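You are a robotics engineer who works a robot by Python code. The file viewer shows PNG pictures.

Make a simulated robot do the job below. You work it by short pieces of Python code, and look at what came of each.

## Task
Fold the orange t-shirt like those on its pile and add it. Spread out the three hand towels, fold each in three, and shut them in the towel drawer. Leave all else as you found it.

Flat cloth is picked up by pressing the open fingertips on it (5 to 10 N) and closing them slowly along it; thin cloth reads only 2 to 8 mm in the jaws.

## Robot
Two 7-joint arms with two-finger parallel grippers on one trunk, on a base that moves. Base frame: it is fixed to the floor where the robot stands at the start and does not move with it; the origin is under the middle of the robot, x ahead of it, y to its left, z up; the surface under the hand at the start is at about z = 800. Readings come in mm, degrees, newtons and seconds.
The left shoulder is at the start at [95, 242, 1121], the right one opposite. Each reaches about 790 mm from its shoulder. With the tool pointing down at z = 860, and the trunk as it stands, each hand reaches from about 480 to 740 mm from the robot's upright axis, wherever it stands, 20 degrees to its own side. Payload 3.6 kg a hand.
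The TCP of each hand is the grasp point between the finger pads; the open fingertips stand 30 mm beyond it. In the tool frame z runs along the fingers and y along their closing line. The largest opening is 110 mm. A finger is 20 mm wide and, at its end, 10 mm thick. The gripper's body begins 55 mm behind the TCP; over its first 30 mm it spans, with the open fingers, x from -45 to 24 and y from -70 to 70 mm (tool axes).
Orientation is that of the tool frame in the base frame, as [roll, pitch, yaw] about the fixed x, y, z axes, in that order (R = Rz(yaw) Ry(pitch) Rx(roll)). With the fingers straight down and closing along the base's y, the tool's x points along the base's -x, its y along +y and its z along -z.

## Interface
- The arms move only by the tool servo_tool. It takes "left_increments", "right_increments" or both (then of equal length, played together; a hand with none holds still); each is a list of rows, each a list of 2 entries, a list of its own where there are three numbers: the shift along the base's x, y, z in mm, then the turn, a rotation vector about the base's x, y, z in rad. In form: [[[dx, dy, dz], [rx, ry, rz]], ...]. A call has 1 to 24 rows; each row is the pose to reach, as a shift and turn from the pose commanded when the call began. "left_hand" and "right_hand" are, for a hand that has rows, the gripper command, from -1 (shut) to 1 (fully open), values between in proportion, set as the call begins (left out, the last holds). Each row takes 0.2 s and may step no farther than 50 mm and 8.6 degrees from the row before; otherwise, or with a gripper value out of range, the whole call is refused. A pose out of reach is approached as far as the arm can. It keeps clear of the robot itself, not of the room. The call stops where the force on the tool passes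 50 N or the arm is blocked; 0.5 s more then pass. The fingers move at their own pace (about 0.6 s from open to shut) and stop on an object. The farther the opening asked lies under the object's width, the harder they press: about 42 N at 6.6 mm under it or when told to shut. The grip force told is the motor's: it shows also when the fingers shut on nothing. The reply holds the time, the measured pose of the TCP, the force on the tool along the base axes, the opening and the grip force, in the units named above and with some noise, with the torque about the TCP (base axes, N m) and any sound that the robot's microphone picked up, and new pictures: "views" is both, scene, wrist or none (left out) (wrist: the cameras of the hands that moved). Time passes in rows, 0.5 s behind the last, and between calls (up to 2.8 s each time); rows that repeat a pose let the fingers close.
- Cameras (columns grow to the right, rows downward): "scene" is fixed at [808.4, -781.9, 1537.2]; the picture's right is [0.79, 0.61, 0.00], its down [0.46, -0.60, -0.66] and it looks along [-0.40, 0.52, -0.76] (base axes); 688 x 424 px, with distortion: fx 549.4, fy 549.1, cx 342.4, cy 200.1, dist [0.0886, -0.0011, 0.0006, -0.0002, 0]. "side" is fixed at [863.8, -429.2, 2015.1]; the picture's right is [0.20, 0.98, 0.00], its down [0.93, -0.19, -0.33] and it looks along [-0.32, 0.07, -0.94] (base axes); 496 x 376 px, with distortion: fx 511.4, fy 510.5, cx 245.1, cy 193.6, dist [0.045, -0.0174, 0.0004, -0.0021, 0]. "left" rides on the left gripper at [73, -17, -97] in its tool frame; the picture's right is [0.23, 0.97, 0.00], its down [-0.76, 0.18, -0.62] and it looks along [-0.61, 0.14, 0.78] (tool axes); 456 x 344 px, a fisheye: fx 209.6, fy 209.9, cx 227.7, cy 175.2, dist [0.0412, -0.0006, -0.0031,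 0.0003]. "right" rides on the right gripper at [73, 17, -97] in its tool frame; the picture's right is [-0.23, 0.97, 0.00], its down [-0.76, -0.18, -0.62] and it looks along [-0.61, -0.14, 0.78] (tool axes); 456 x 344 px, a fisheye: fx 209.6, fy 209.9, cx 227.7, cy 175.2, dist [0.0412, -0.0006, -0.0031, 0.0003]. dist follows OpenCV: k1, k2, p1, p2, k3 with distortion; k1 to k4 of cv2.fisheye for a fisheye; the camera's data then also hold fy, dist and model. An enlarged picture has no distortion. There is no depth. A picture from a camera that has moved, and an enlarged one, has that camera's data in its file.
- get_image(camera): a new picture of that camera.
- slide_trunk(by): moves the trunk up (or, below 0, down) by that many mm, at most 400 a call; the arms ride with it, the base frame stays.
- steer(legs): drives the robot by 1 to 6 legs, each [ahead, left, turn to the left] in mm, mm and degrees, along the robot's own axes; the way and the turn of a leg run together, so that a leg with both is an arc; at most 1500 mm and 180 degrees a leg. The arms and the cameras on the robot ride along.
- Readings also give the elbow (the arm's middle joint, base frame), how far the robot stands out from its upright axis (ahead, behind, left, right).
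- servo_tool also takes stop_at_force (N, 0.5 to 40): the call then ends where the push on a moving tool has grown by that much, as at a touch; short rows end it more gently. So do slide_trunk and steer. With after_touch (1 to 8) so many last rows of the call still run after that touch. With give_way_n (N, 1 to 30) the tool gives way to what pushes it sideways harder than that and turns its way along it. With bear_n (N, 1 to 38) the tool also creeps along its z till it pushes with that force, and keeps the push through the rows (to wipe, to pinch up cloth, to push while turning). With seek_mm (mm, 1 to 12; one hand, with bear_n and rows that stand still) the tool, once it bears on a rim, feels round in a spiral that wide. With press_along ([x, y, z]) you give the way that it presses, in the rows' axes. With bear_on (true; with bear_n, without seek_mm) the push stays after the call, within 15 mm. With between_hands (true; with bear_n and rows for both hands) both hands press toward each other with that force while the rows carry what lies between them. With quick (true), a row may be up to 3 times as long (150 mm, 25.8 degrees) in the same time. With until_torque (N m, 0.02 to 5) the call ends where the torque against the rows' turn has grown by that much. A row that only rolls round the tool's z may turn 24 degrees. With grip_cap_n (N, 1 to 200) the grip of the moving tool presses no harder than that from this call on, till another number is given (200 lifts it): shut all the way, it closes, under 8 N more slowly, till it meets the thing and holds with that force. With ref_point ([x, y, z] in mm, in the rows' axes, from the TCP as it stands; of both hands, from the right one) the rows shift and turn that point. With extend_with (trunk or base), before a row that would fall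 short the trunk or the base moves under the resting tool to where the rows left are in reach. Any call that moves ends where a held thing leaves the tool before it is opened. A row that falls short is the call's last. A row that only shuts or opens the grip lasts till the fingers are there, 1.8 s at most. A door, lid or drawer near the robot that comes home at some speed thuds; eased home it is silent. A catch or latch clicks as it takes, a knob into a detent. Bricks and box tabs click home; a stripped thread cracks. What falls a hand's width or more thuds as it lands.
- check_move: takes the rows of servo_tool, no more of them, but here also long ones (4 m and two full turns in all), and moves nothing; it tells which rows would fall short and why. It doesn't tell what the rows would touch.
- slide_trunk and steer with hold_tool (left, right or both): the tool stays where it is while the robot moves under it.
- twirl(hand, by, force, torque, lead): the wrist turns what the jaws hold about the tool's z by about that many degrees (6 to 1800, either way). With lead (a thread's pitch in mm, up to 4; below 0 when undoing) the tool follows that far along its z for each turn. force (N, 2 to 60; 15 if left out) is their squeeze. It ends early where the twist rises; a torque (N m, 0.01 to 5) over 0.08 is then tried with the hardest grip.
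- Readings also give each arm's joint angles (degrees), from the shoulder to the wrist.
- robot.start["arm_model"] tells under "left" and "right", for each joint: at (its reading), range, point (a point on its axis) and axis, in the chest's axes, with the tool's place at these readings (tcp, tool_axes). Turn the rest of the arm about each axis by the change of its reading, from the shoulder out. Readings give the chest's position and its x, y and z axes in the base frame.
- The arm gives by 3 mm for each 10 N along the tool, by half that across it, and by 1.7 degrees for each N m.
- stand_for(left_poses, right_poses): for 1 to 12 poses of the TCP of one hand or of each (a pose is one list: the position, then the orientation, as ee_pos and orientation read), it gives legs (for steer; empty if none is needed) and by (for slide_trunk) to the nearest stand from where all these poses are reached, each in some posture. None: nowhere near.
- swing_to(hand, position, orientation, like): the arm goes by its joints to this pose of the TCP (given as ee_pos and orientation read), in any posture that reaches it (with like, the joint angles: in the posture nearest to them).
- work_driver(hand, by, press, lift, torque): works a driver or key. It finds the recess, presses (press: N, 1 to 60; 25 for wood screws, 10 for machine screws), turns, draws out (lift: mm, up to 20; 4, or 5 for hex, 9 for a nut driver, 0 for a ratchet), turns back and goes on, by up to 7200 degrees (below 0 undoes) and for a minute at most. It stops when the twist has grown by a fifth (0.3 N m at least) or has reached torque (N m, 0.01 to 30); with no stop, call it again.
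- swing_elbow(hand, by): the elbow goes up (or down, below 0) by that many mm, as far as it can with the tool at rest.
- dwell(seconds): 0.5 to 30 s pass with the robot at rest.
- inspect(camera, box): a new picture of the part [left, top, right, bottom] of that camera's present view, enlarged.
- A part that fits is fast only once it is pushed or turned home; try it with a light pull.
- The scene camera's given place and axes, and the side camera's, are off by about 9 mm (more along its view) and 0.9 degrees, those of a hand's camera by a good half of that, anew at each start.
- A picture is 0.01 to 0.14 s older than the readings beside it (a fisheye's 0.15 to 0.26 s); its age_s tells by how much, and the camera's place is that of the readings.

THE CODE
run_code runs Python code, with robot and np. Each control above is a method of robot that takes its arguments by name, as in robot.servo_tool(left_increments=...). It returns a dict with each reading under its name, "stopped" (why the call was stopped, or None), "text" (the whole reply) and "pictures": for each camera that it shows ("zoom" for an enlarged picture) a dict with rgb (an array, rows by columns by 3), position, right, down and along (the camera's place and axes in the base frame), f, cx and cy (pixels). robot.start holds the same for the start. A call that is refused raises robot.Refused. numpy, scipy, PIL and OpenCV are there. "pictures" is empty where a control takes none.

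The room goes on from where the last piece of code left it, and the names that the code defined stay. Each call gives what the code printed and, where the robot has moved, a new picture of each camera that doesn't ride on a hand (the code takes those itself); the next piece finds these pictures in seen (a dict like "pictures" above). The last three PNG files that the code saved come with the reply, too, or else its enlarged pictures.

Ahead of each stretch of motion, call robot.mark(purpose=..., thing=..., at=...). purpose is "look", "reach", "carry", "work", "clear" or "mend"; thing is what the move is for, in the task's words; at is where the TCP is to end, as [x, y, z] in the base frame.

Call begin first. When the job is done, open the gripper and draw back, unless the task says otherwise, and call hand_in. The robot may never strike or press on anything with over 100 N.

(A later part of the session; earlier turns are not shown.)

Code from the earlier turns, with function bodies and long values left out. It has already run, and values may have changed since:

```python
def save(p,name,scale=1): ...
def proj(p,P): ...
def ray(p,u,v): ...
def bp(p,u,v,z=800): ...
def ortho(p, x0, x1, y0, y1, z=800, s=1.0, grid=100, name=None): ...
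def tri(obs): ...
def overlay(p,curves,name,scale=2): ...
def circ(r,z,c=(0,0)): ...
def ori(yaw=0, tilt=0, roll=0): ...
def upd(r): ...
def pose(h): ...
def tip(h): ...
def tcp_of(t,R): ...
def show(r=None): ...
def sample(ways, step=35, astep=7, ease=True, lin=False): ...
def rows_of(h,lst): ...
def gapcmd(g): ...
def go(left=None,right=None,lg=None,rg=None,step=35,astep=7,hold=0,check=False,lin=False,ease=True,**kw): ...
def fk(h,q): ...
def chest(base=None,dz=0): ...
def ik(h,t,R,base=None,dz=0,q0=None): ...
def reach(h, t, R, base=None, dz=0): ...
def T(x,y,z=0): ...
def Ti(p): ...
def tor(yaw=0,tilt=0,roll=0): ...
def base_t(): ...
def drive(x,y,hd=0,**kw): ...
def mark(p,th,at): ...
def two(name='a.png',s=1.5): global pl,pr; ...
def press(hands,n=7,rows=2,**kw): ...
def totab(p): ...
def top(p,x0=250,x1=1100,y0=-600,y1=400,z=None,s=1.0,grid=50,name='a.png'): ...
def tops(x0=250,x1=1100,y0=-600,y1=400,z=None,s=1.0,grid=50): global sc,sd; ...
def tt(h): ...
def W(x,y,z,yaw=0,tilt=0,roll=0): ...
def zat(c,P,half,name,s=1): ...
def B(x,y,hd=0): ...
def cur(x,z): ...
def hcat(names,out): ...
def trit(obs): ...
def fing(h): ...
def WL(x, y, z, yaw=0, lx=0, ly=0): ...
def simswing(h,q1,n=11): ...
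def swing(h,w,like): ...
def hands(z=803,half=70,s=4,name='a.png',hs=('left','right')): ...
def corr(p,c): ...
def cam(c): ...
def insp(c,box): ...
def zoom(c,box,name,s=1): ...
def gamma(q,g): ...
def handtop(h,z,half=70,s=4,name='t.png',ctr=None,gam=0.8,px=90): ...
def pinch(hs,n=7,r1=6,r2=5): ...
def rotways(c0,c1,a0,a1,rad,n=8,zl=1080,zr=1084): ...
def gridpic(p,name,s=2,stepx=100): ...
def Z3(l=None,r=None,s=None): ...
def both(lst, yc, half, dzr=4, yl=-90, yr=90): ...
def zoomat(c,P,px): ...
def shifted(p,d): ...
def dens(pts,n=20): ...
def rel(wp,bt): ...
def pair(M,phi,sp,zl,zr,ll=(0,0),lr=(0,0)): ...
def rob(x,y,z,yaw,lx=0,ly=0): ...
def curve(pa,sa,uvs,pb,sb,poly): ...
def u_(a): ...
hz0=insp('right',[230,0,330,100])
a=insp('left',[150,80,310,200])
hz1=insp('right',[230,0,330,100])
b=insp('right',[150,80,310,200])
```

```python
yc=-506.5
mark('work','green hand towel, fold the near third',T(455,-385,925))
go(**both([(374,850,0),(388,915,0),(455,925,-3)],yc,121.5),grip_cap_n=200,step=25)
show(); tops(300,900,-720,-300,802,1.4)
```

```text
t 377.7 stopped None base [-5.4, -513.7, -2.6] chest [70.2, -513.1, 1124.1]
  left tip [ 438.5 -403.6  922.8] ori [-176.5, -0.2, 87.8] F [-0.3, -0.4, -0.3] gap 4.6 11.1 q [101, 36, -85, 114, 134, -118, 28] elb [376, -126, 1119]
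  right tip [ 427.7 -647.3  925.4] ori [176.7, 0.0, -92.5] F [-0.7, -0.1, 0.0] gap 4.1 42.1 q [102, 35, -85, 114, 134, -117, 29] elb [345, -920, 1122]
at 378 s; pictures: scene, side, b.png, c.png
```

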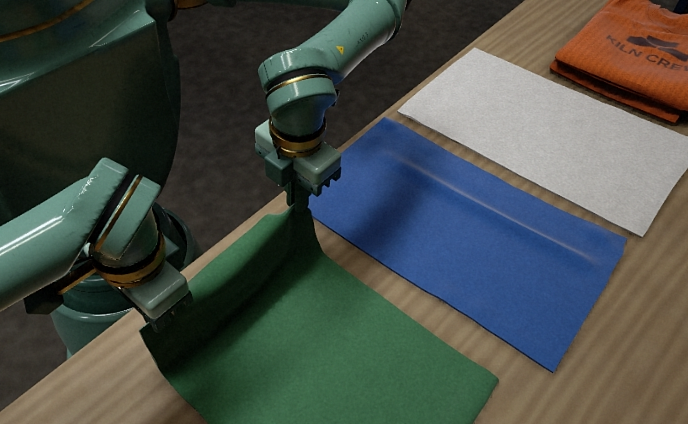

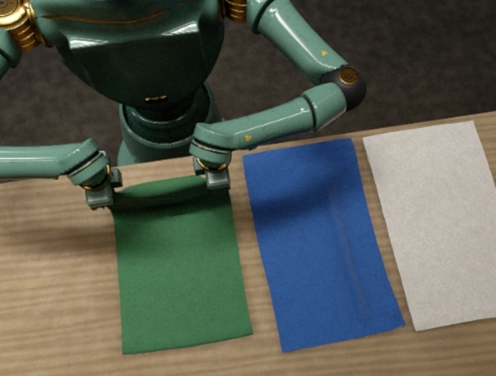

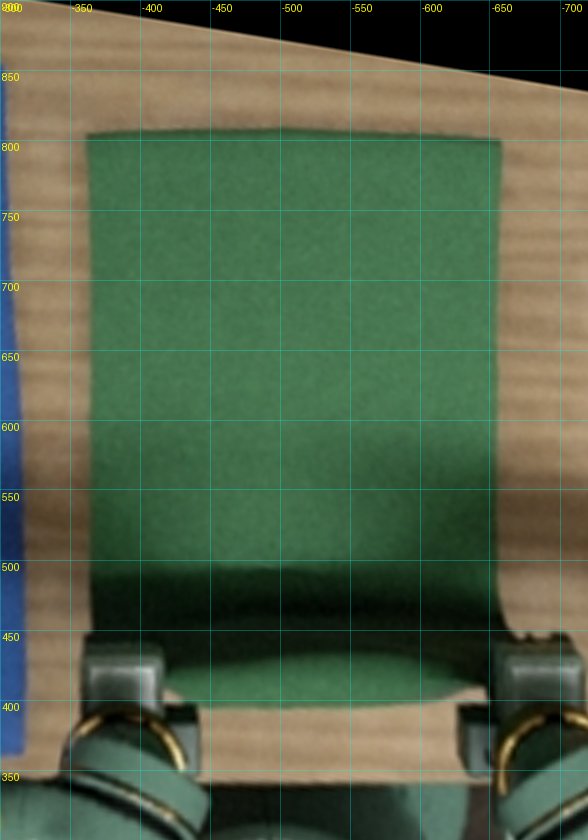

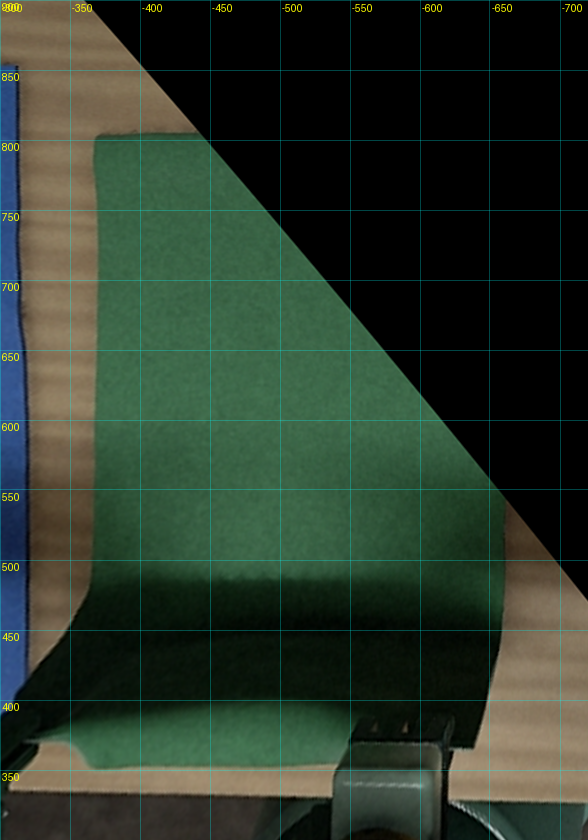

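```python
mark('work','green hand towel, fold the near third',T(592,-385,822))
go(**both([(510,895,-7),(558,855,-12),(592,822,-15)],yc,121.5),step=22)
show(); tops(400,900,-720,-300,806,1.6); two('a.png')
```

```text
t 380.5 stopped None base [-5.4, -513.7, -2.6] chest [70.2, -513.3, 1124.0]
  left tip [ 574.4 -409.7  820.6] ori [-165.1, -0.1, 87.3] F [-0.6, -0.8, 0.2] gap 4.6 10.2 q [89, 15, -82, 57, 128, -122, -6] elb [403, -234, 1055]
  right tip [ 565.  -652.   826.7] ori [165.1, 0.0, -92.3] F [-1.1, 0.5, 1.0] gap 3.9 41.9 q [90, 14, -82, 56, 130, -122, -6] elb [380, -814, 1059]
at 381 s; pictures: scene, side, b.png, c.png, a.png
```

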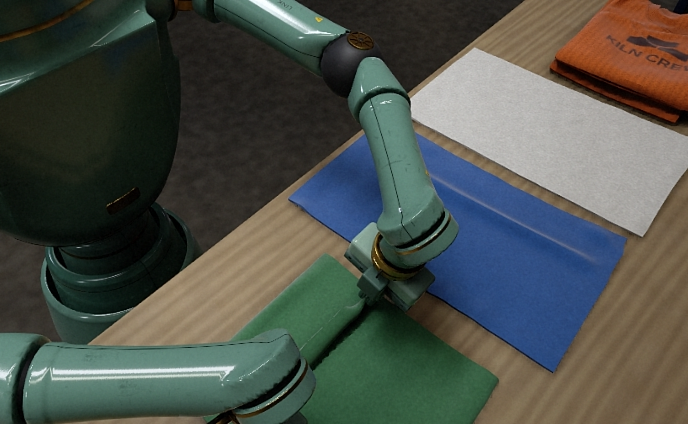

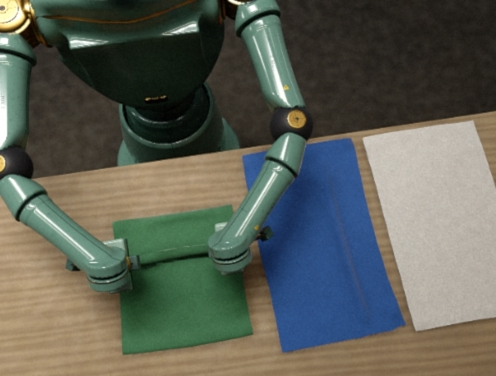

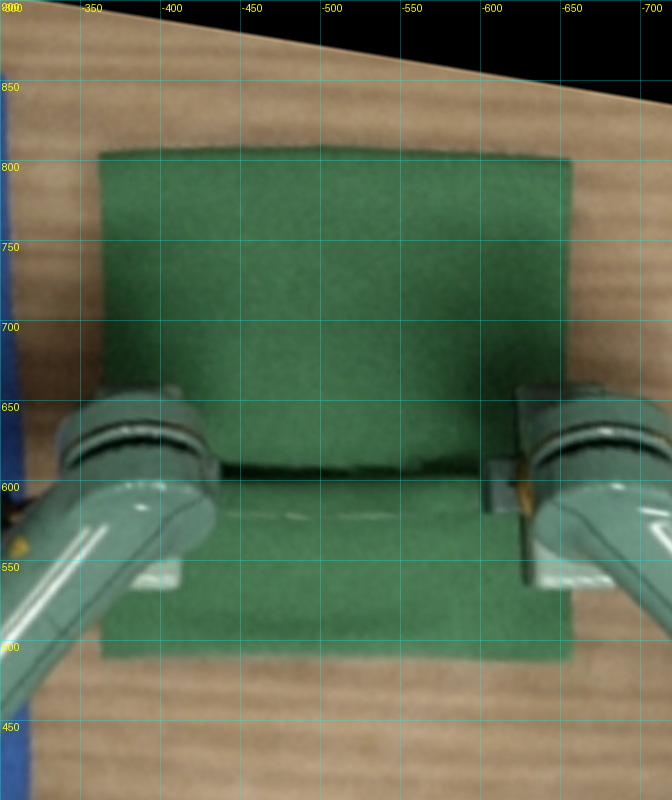

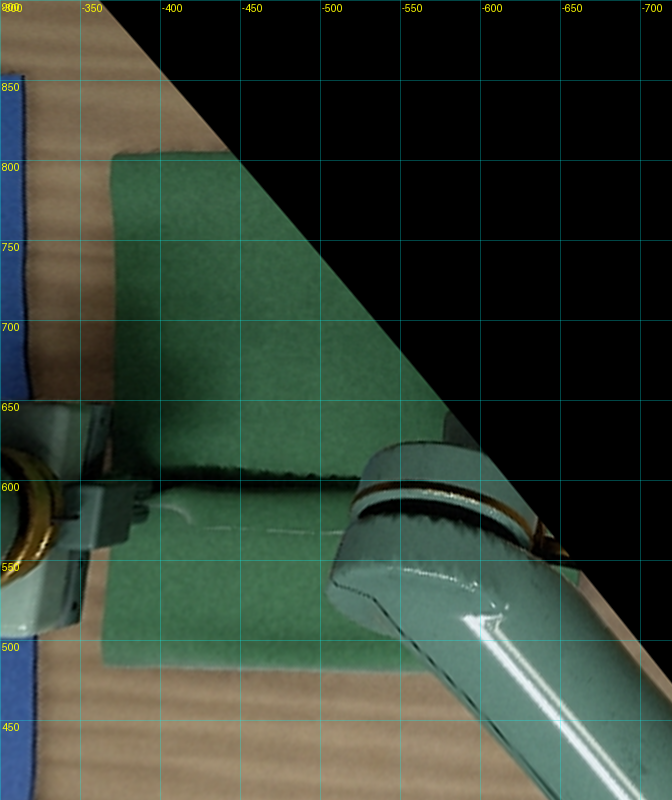

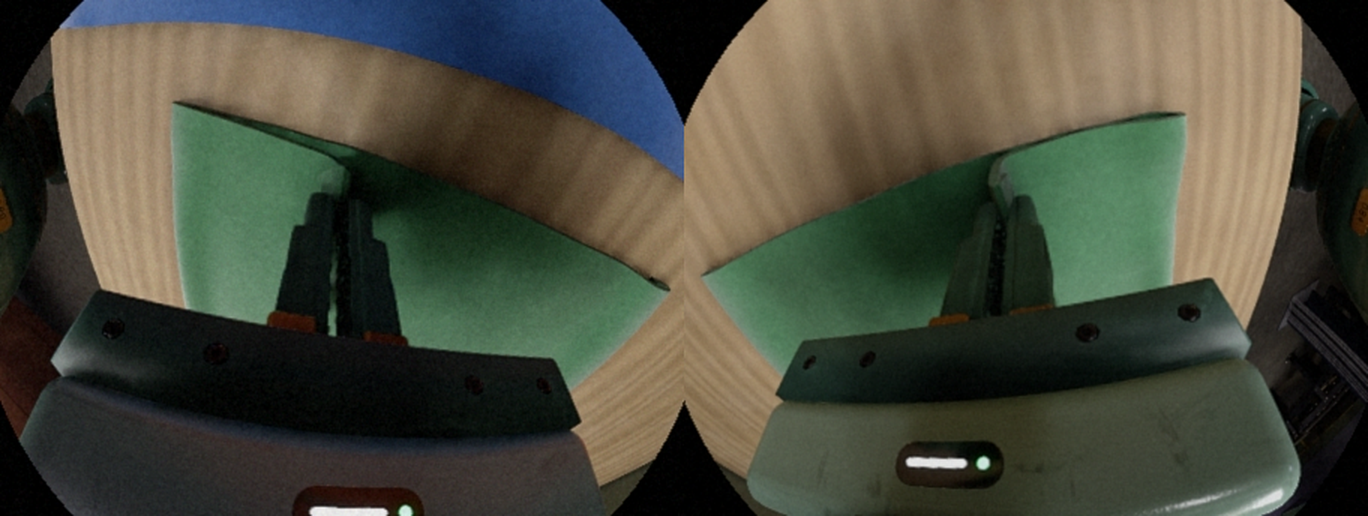

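```python
mark('clear','green hand towel, near third',T(660,-385,850))
go(**both([(592,820,-15)],yc,121.5),lg=40,rg=40,hold=2)
go(**both([(622,830,-10),(665,852,0)],yc,122),step=20)
show(); tops(400,900,-720,-300,806,1.6); two('a.png')
```

```text
t 382.9 stopped None base [-5.3, -513.7, -2.6] chest [70.4, -513.3, 1123.9]
  left tip [ 648.4 -412.6  852.2] ori [179.9, 0.2, 87.3] F [-0.5, -0.2, 0.2] gap 39.6 0.1 q [92, 12, -78, 51, 112, -112, -16] elb [408, -249, 1072]
  right tip [ 636.7 -656.5  855.5] ori [179.8, 0.2, -92.4] F [-1.0, -0.4, 0.0] gap 40.0 0.0 q [93, 11, -78, 50, 113, -112, -16] elb [385, -801, 1075]
at 383 s; pictures: scene, side, b.png, c.png, a.png
```

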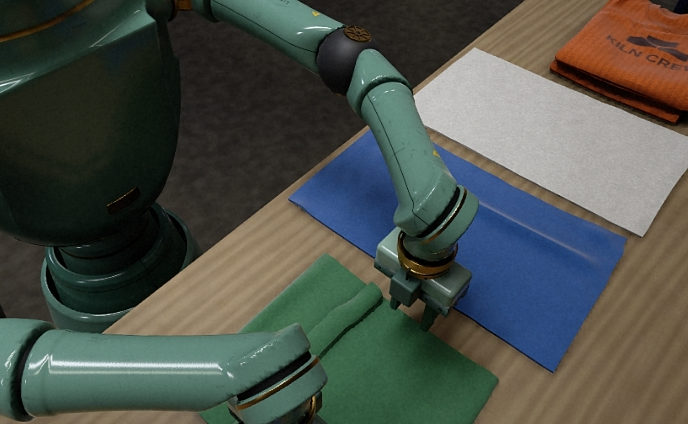

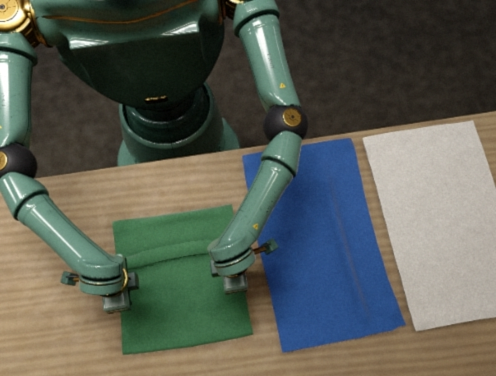

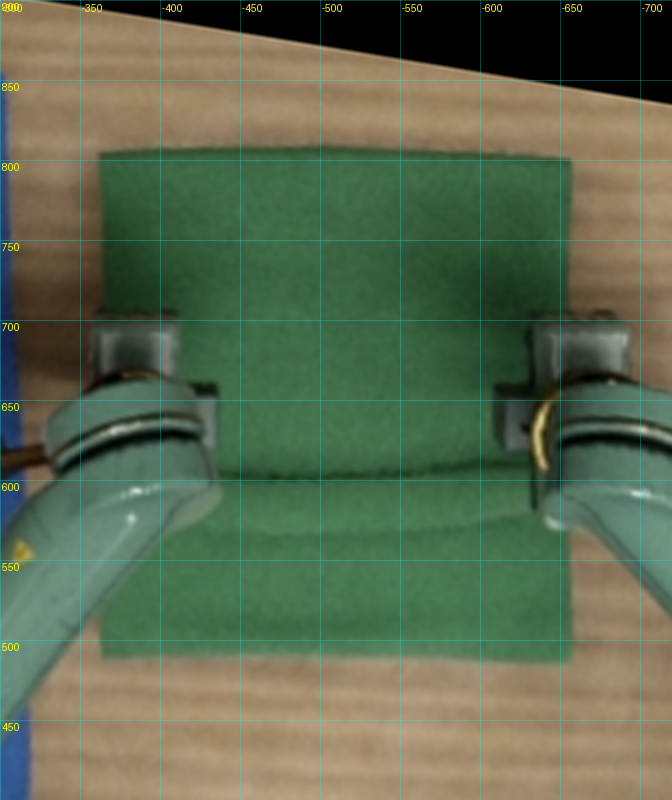

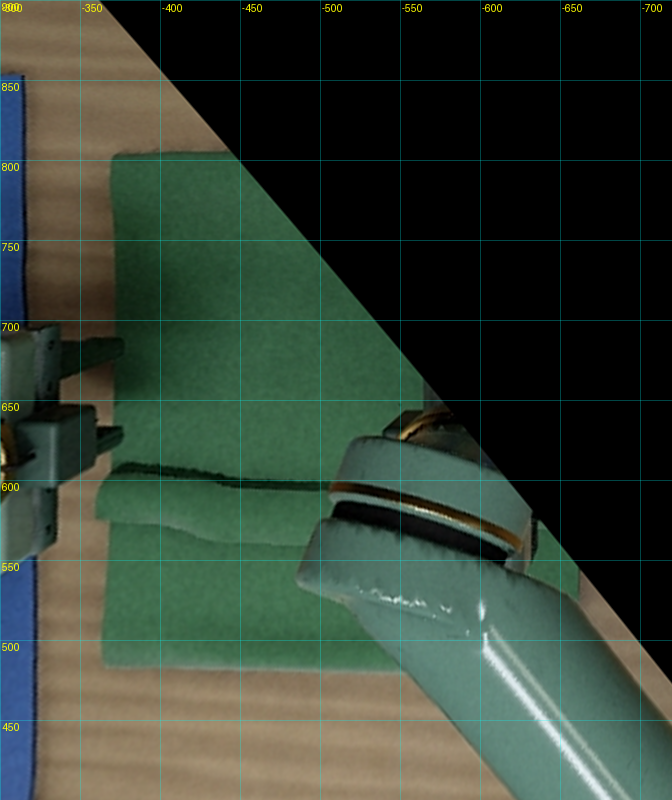

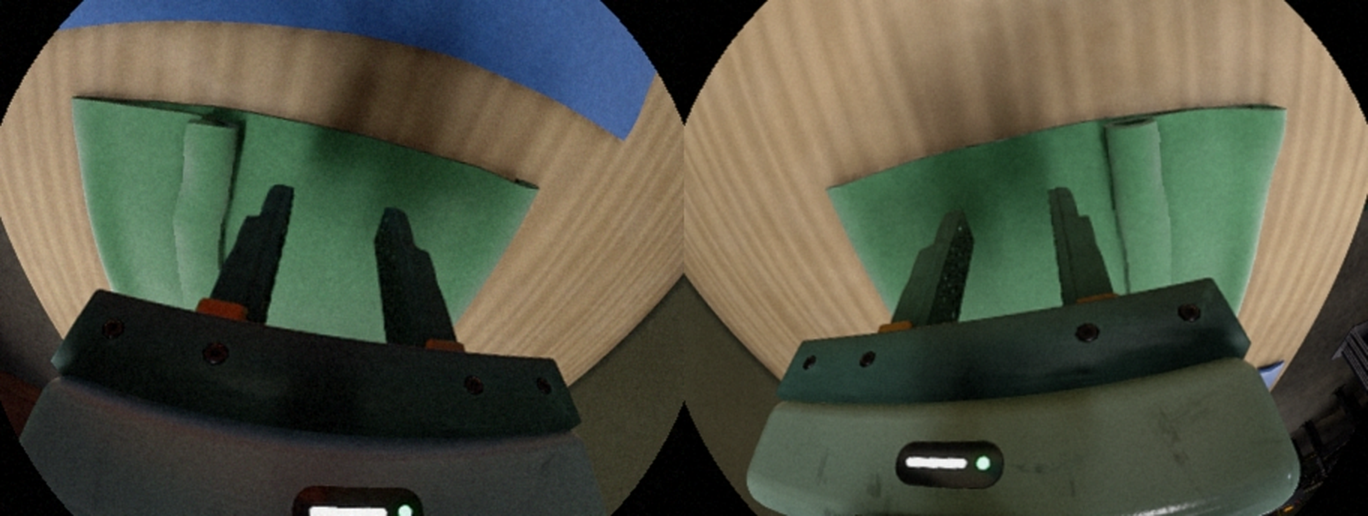

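```python
a=insp('left',[100,55,180,115]); b=insp('right',[260,55,340,115]); save(gamma(a,0.6),'a.png',1.6); save(gamma(b,0.6),'b.png',1.6)
c=insp('scene',[300,250,420,340]); save(gamma(c,0.6),'c.png',1.5)
za,zb,zc=a,b,c
```

```text
at 383 s; pictures: a.png, b.png, c.png
```

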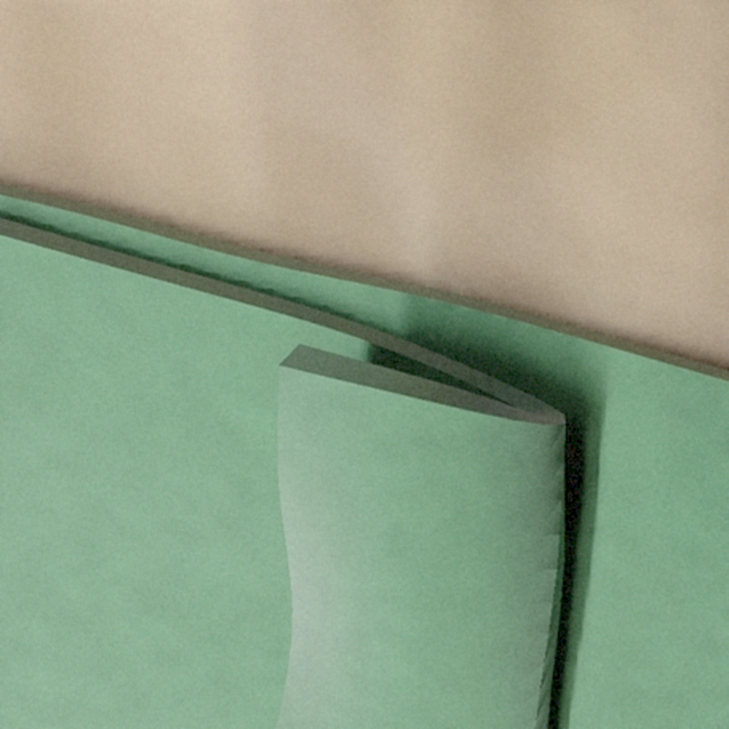

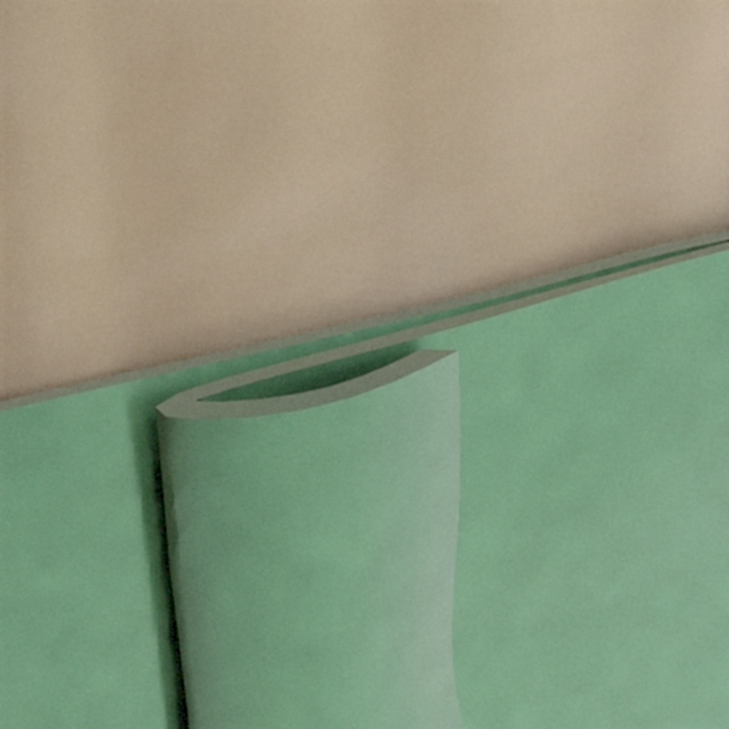

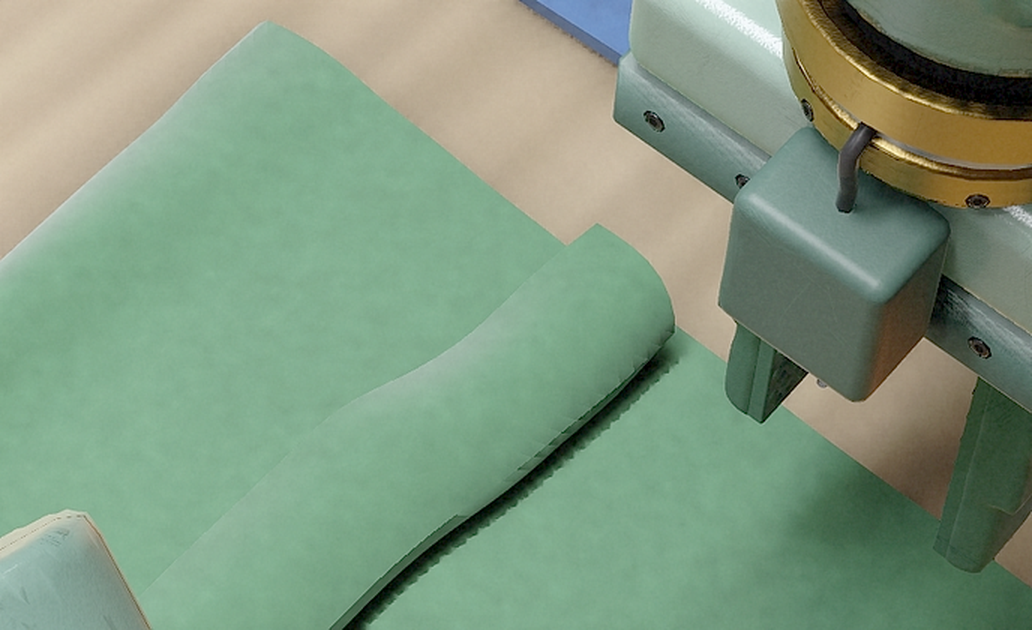

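```python
def onplane_y(p,u,v,y):
    a=Ti(bp(p,u,v,800)); b=Ti(bp(p,u,v,850)); t=(y-a[1])/(b[1]-a[1]); return a+t*(b-a)
print('tri',trit([(za,280/1.6,365/1.6),(zc,598/1.5,224/1.5)]))
for n,uv in dict(base=(400,298),flap=(150,275),hem=(285,362),mid=(420,400),end=(563,422)).items():
    print(n,[Ti(bp(za,uv[0]/1.6,uv[1]/1.6,z)).round(1) for z in (803,810,820,830)])
for n,uv in dict(base=(300,352),flap=(600,290),hem=(457,352),mid=(320,405),end=(160,408)).items():
    print(n,[Ti(bp(zb,uv[0]/1.6,uv[1]/1.6,z)).round(1) for z in (803,810,820,830)])
pl,pr=cam('left'),cam('right')
a=insp('left',[105,150,185,210]); b=insp('right',[265,140,345,200]); save(gamma(a,0.6),'a.png',1.3); save(gamma(b,0.6),'b.png',1.3)
c=insp('side',[120,225,240,290]); save(gamma(c,0.6),'c.png',2)
```

```text
tri (array([ 579.6, -364.6,  815.2]), [0.6, 0.6])
base [array([ 587.4, -358.2,  803. ]), array([ 590. , -356.4,  810. ]), array([ 593.8, -353.9,  820. ]), array([ 597.5, -351.3,  830. ])]
flap [array([ 560.5, -362. ,  803. ]), array([ 564.3, -360.1,  810. ]), array([ 569.6, -357.3,  820. ]), array([ 574.9, -354.5,  830. ])]
hem [array([ 574.1, -367.9,  803. ]), array([ 577.2, -365.7,  810. ]), array([ 581.7, -362.6,  820. ]), array([ 586.3, -359.5,  830. ])]
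mid [array([ 588.9, -368.7,  803. ]), array([ 591.5, -366.5,  810. ]), array([ 595.1, -363.3,  820. ]), array([ 598.8, -360.1,  830. ])]
end [array([ 605.2, -367.4,  803. ]), array([ 607.1, -365.3,  810. ]), array([ 609.8, -362.2,  820. ]), array([ 612.5, -359.1,  830. ])]
base [array([ 590.6, -649.8,  803. ]), array([ 592.6, -651.8,  810. ]), array([ 595.4, -654.6,  820. ]), array([ 598.3, -657.4,  830. ])]
flap [array([ 558.7, -648.7,  803. ]), array([ 561.9, -650.7,  810. ]), array([ 566.5, -653.6,  820. ]), array([ 571.2, -656.4,  830. ])]
hem [array([ 573.5, -645.9,  803. ]), array([ 576.2, -648. ,  810. ]), array([ 580., -651.,  820.]), array([ 583.8, -654. ,  830. ])]
mid [array([ 588.4, -643.7,  803. ]), array([ 590.5, -645.9,  810. ]), array([ 593.4, -649. ,  820. ]), array([ 596.4, -652.2,  830. ])]
end [array([ 606.2, -647.5,  803. ]), array([ 607.6, -649.5,  810. ]), array([ 609.5, -652.5,  820. ]), array([ 611.5, -655.4,  830. ])]
at 383 s; pictures: a.png, b.png, c.png
```

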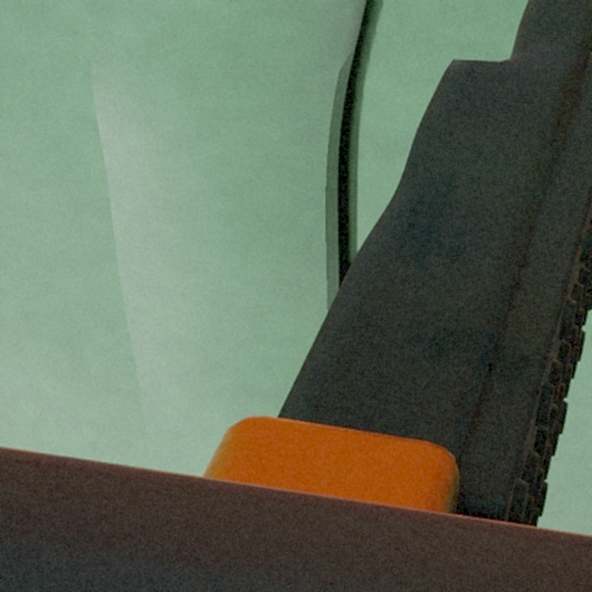

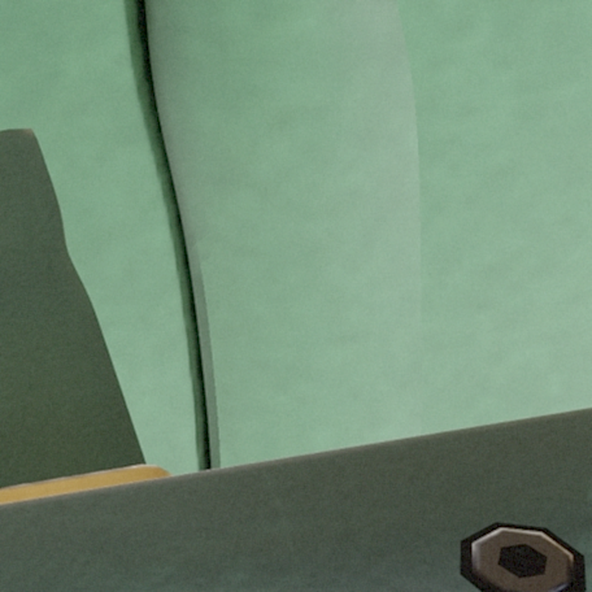

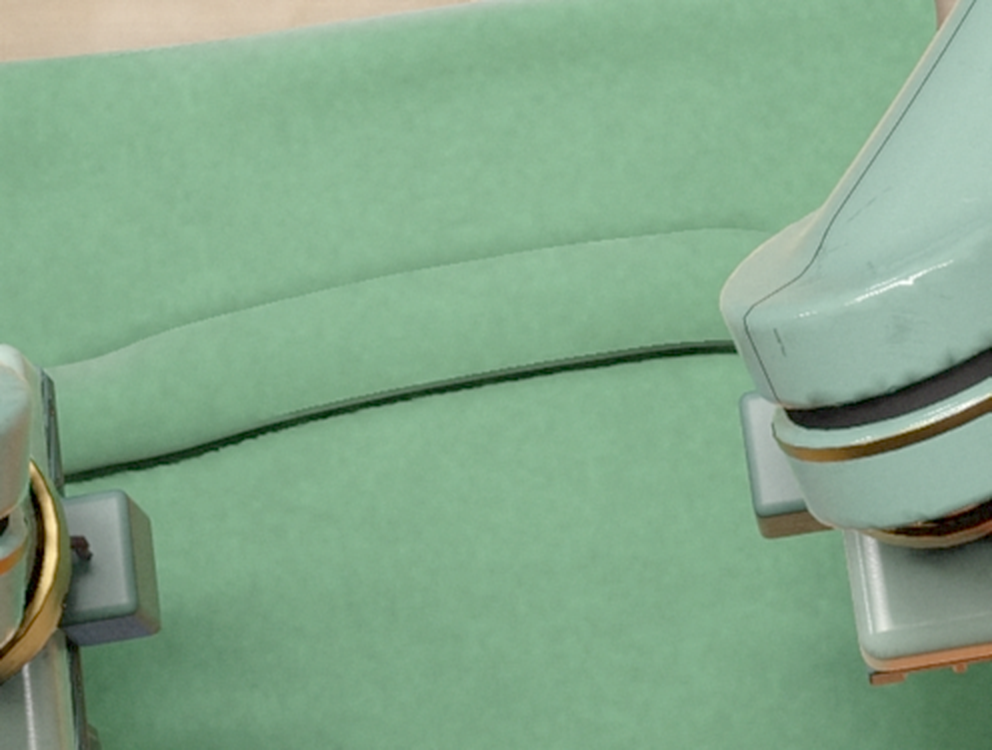

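```python
mark('mend','green hand towel, brush the hem flat',T(650,-415,812))
go(**both([(590,850,4),(540,838,8),(528,815,8)],yc,92),lg=30,rg=30,step=30)
r=go(**both([(545,811.5,8),(600,811.5,8),(655,812,8),(690,840,3)],yc,92),step=14,lin=True)
show(); tops(400,900,-720,-300,806,1.6); two('a.png')
```

```text
t 388.1 stopped None base [-5.3, -513.7, -2.6] chest [70.4, -513.3, 1124.0]
  left tip [ 672.1 -443.7  840.5] ori [176.9, -0.1, 87.4] F [-0.3, -0.1, 0.2] gap 29.7 0.3 q [92, 2, -76, 36, 104, -106, -24] elb [408, -301, 1071]
  right tip [ 663.9 -628.   844.7] ori [-176.8, 0.0, -92.3] F [-0.8, -0.5, 0.6] gap 29.9 0.0 q [92, 2, -76, 36, 105, -106, -24] elb [388, -750, 1074]
at 388 s; pictures: scene, side, b.png, c.png, a.png
```

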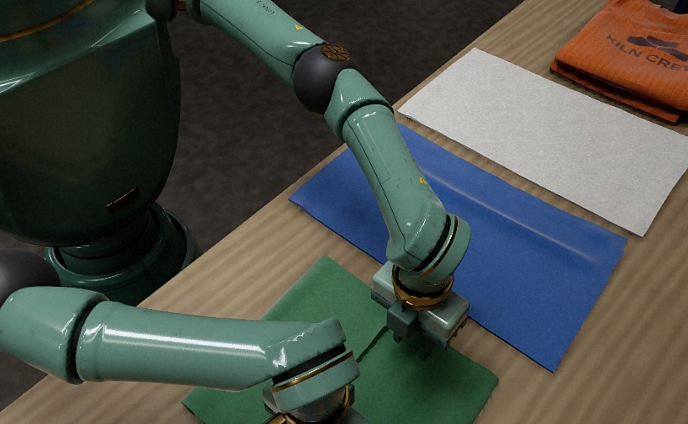

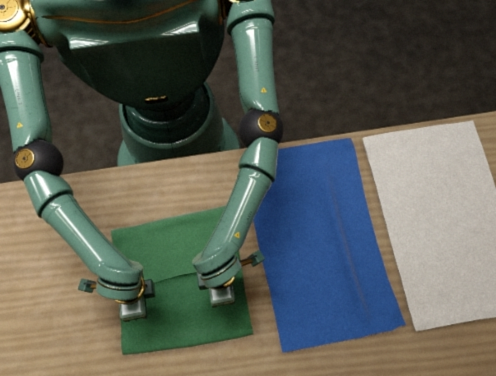

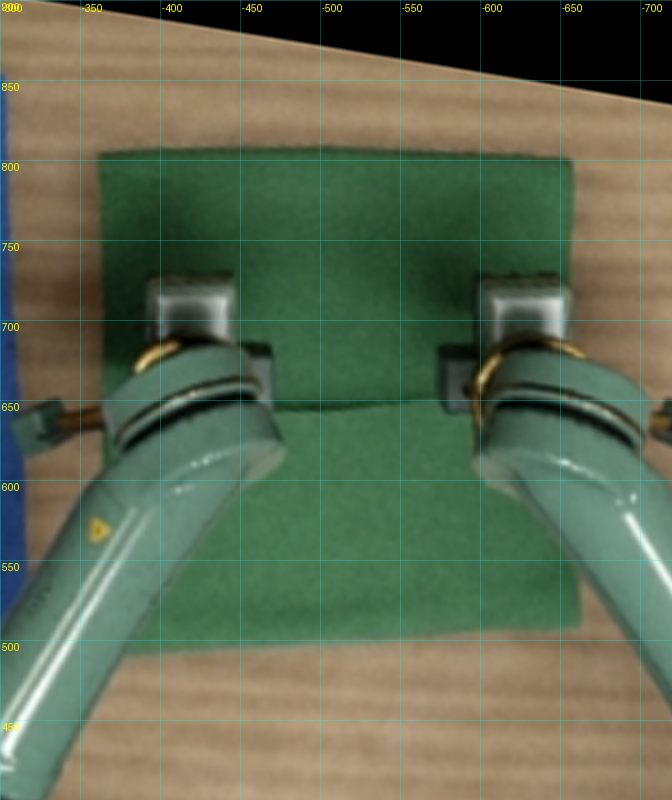

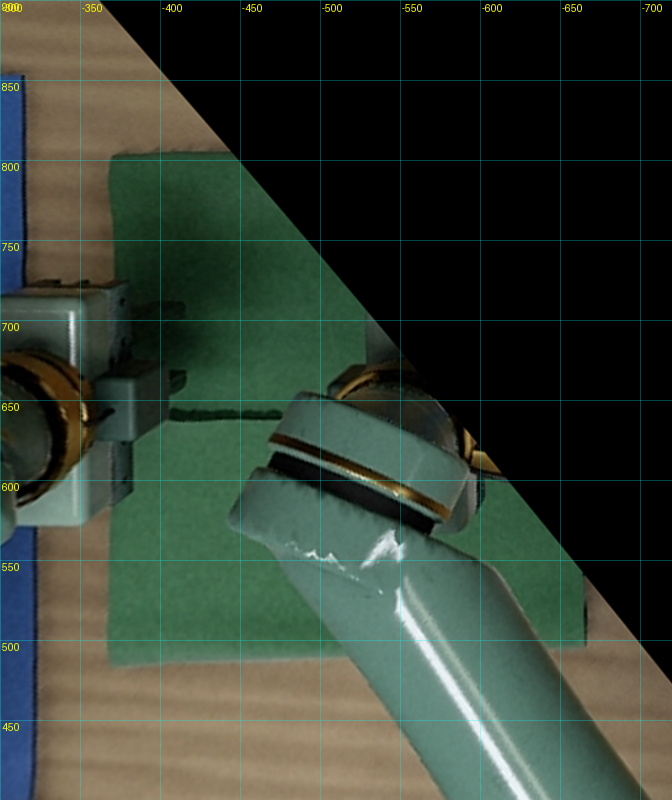

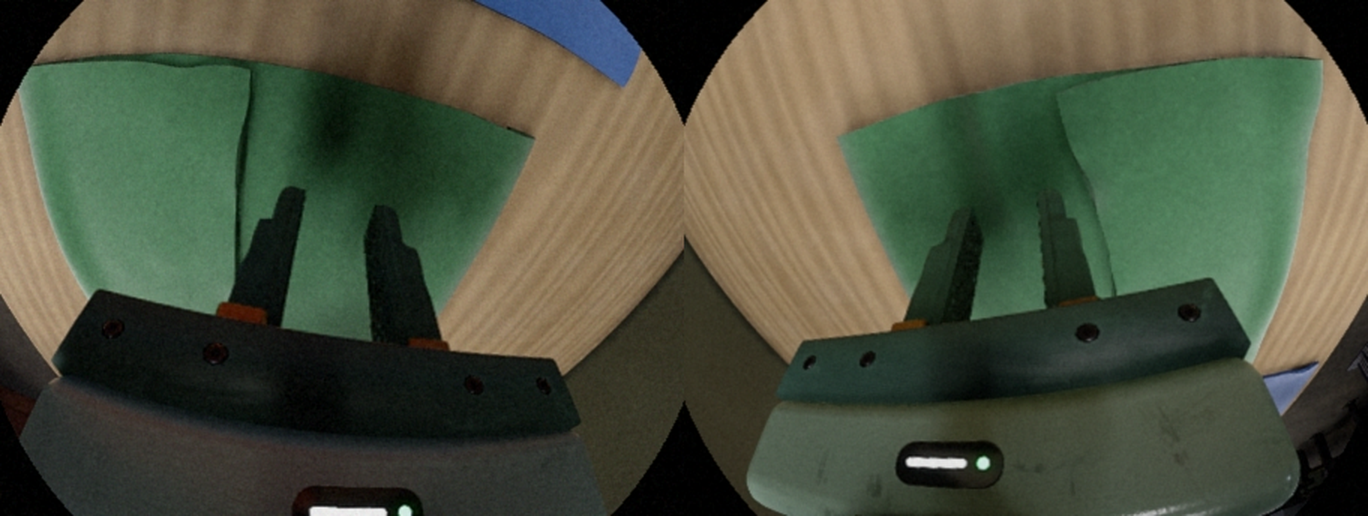

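```python
top(gamma(pl,0.7),460,840,-560,-320,806,2.2,20,'a.png'); top(gamma(pr,0.7),460,840,-700,-460,808,2.2,20,'b.png')
b=insp('right',[215,25,335,175]); save(gamma(b,0.6),'c.png',2)
```

```text
at 388 s; pictures: a.png, b.png, c.png
```

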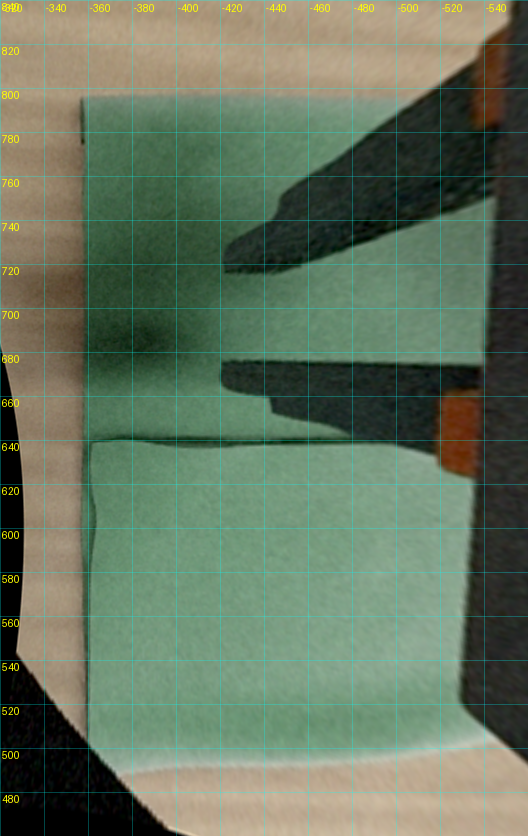

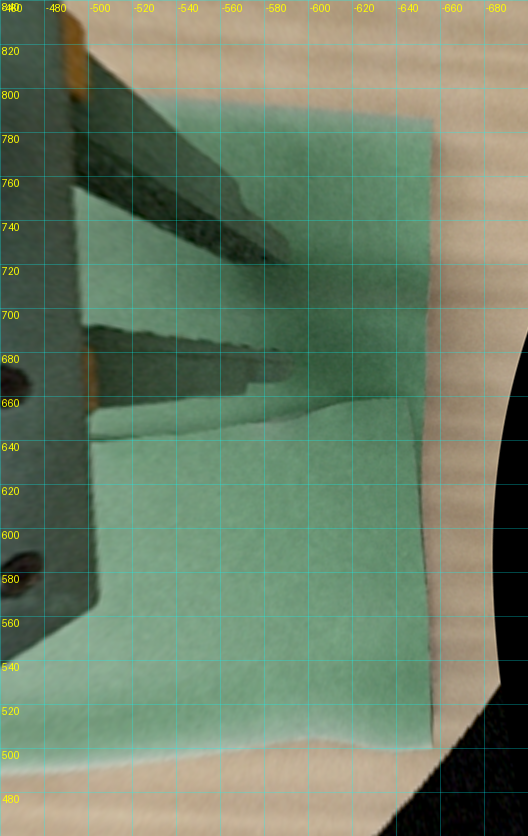

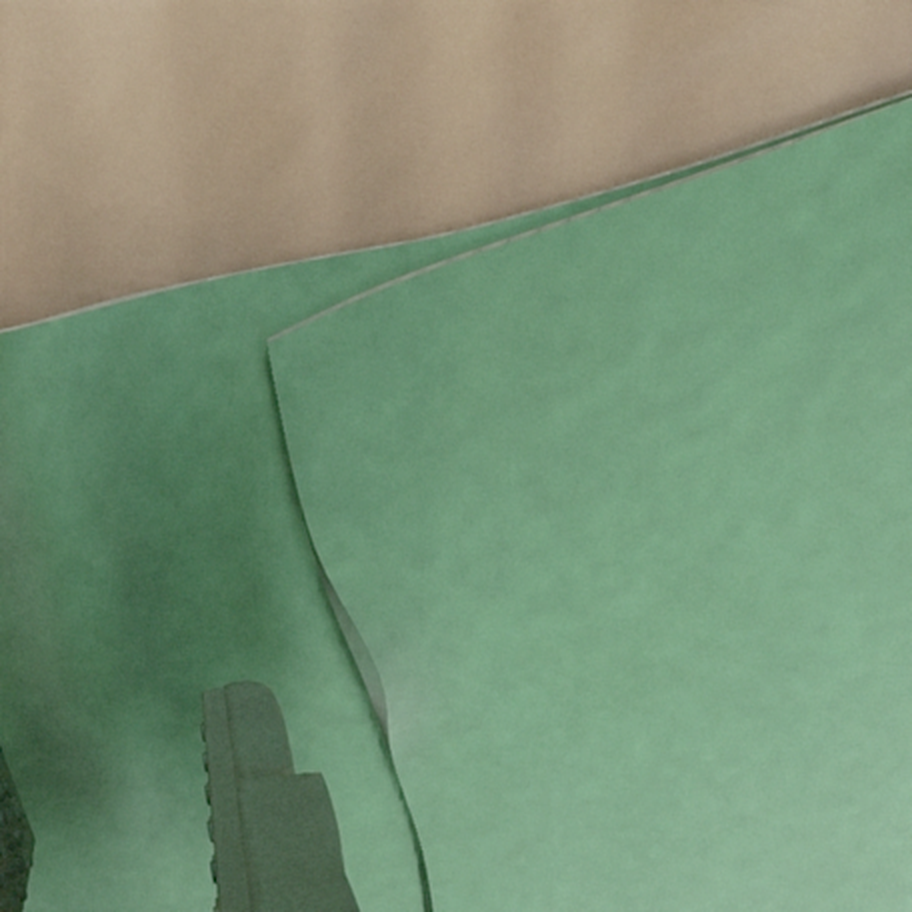

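```python
mark('reach','green hand towel, far corners',T(779,-381,835))
drive(114,-508,0)
print(reach('left',*WL(779,-381,799,-90,0)),reach('right',*WL(771,-633,803,90,0)))
r=go(left=[WL(779,-381,836,-90,0)],right=[WL(771,-633,840,87,0)],lg=38,rg=38)
show(); hands(806,half=60,s=5)
```

```text
drive -> [ 1.133e+02 -5.074e+02  2.000e-01] None
591 580
t 391.2 stopped None base [91.3, -511.8, -2.3] chest [167.7, -511.8, 1124.3]
  left tip [ 761.7 -413.8  836.7] ori [179.9, 0.0, 87.6] F [-0.6, -0.6, 0.2] gap 37.5 0.0 q [91, 6, -74, 39, 107, -109, -24] elb [505, -278, 1066]
  right tip [ 742.8 -664.9  839.8] ori [179.9, 0.0, -95.2] F [-0.9, -0.7, 0.4] gap 38.0 0.0 q [90, 10, -75, 46, 109, -111, -17] elb [483, -793, 1065]
at 391 s; pictures: scene, side, a.png
```

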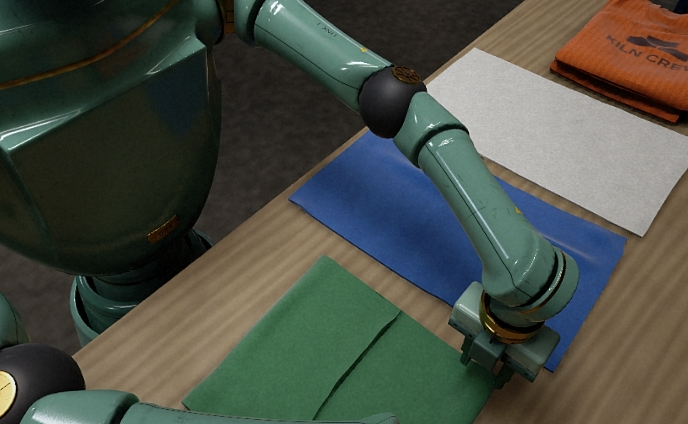

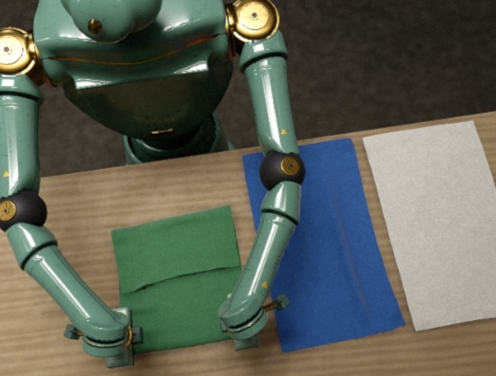

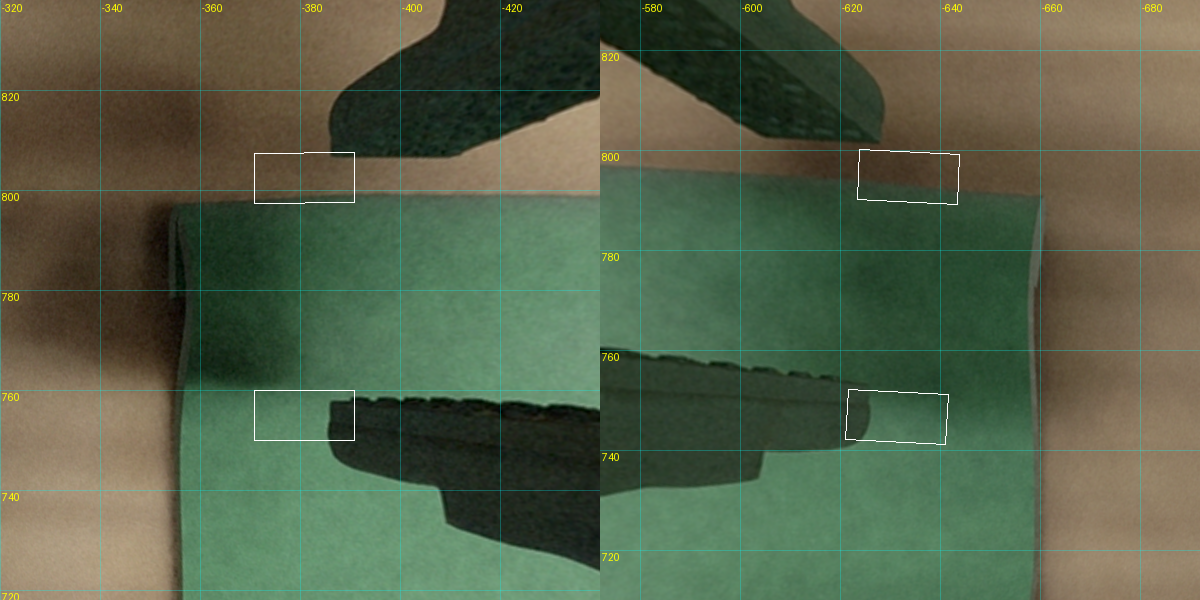

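```python
mark('reach','green hand towel, far corners',T(782,-380,799))
go(left=[WL(782,-380,810,-90,0)],right=[WL(777,-635,814,87,0)])
r=pinch(['left','right'],n=8)
show()
a=insp('left',[150,80,310,200]); b=insp('right',[150,80,310,200]); save(gamma(a,0.55),'a.png',1.5); save(gamma(b,0.55),'b.png',1.5)
```

```text
pressed [('left', array([ 781.8, -380.1,  799.1]), [0.1, -0.7, 7.5]), ('right', array([ 776.3, -635.8,  803.9]), [-0.5, -0.9, 6.5])]
gap [('left', 7.6, 28.0), ('right', 7.4, 29.5)]
t 395.1 stopped None base [91.3, -511.8, -2.3] chest [166.3, -511.6, 1124.3]
  left tip [ 765.2 -413.9  801.2] ori [179.7, 0.1, 87.6] F [0.3, -1.0, 8.9] gap 7.6 28.0 q [88, 2, -74, 30, 102, -103, -31] elb [501, -299, 1053]
  right tip [ 748.9 -667.4  805.1] ori [-179.7, 0.2, -95.9] F [-1.0, 0.5, 8.6] gap 7.4 29.5 q [88, 7, -75, 39, 104, -105, -23] elb [481, -777, 1050]
at 395 s; pictures: scene, side, a.png, b.png
```

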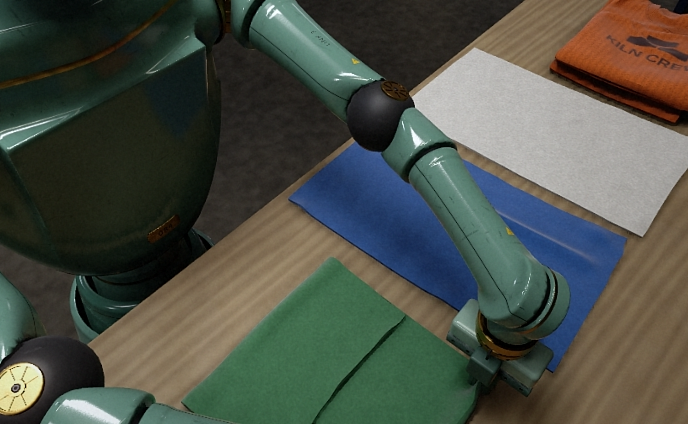

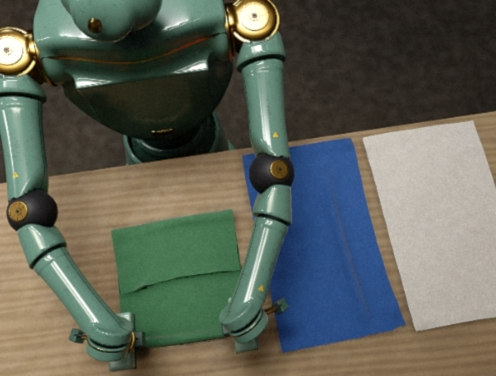

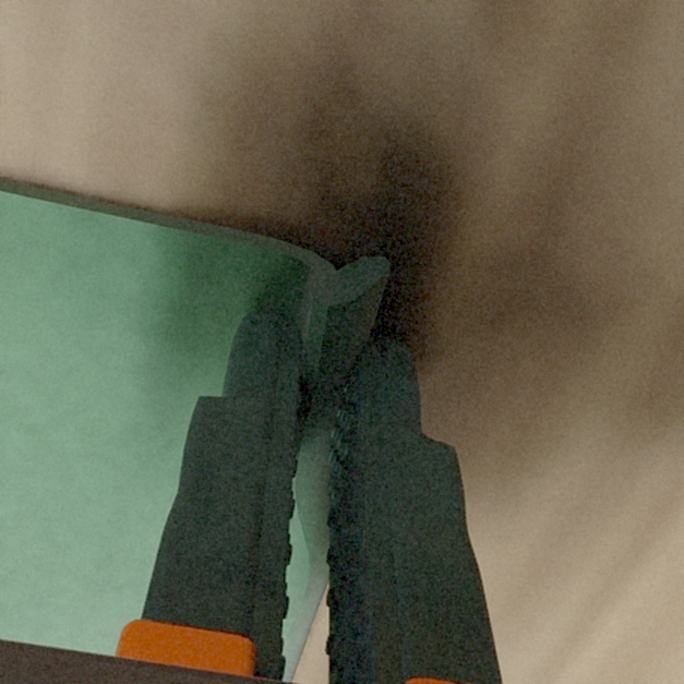

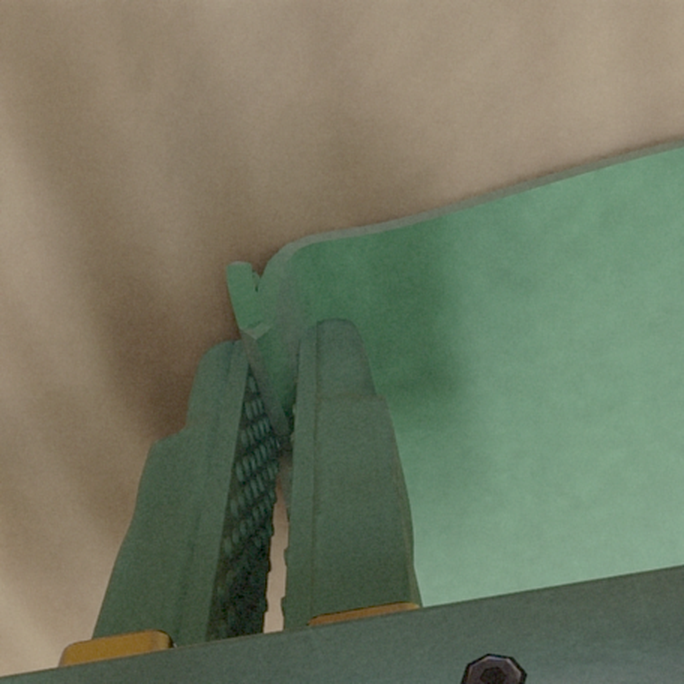

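```python
yl,yr=-381,-634
def two_(lst):  # (xl,xr,z,lean)
    return dict(left=[WL(a,yl,z,-90,l) for a,b,z,l in lst],right=[WL(b,yr,z+4,90,l) for a,b,z,l in lst])
mark('work','green hand towel, fold the far third',T(680,-381,895))
go(**two_([(765,762,835,5),(725,726,875,15),(680,684,895,25)]),grip_cap_n=200,step=22)
show(); tops(440,840,-720,-300,808,1.7)
```

```text
t 397.3 stopped None base [91.3, -511.8, -2.3] chest [167.9, -511.8, 1124.1]
  left tip [ 662.5 -409.5  890.7] ori [155.6, -0.1, 87.5] F [-0.7, -1.3, 0.1] gap 7.1 25.5 q [89, 33, -79, 108, 92, -108, 17] elb [473, -135, 1063]
  right tip [ 655.6 -663.3  895.2] ori [-155.3, 0.0, -92.1] F [-0.5, -0.7, 0.5] gap 7.1 28.9 q [89, 35, -79, 108, 92, -108, 15] elb [438, -919, 1066]
at 397 s; pictures: scene, side, b.png, c.png
```

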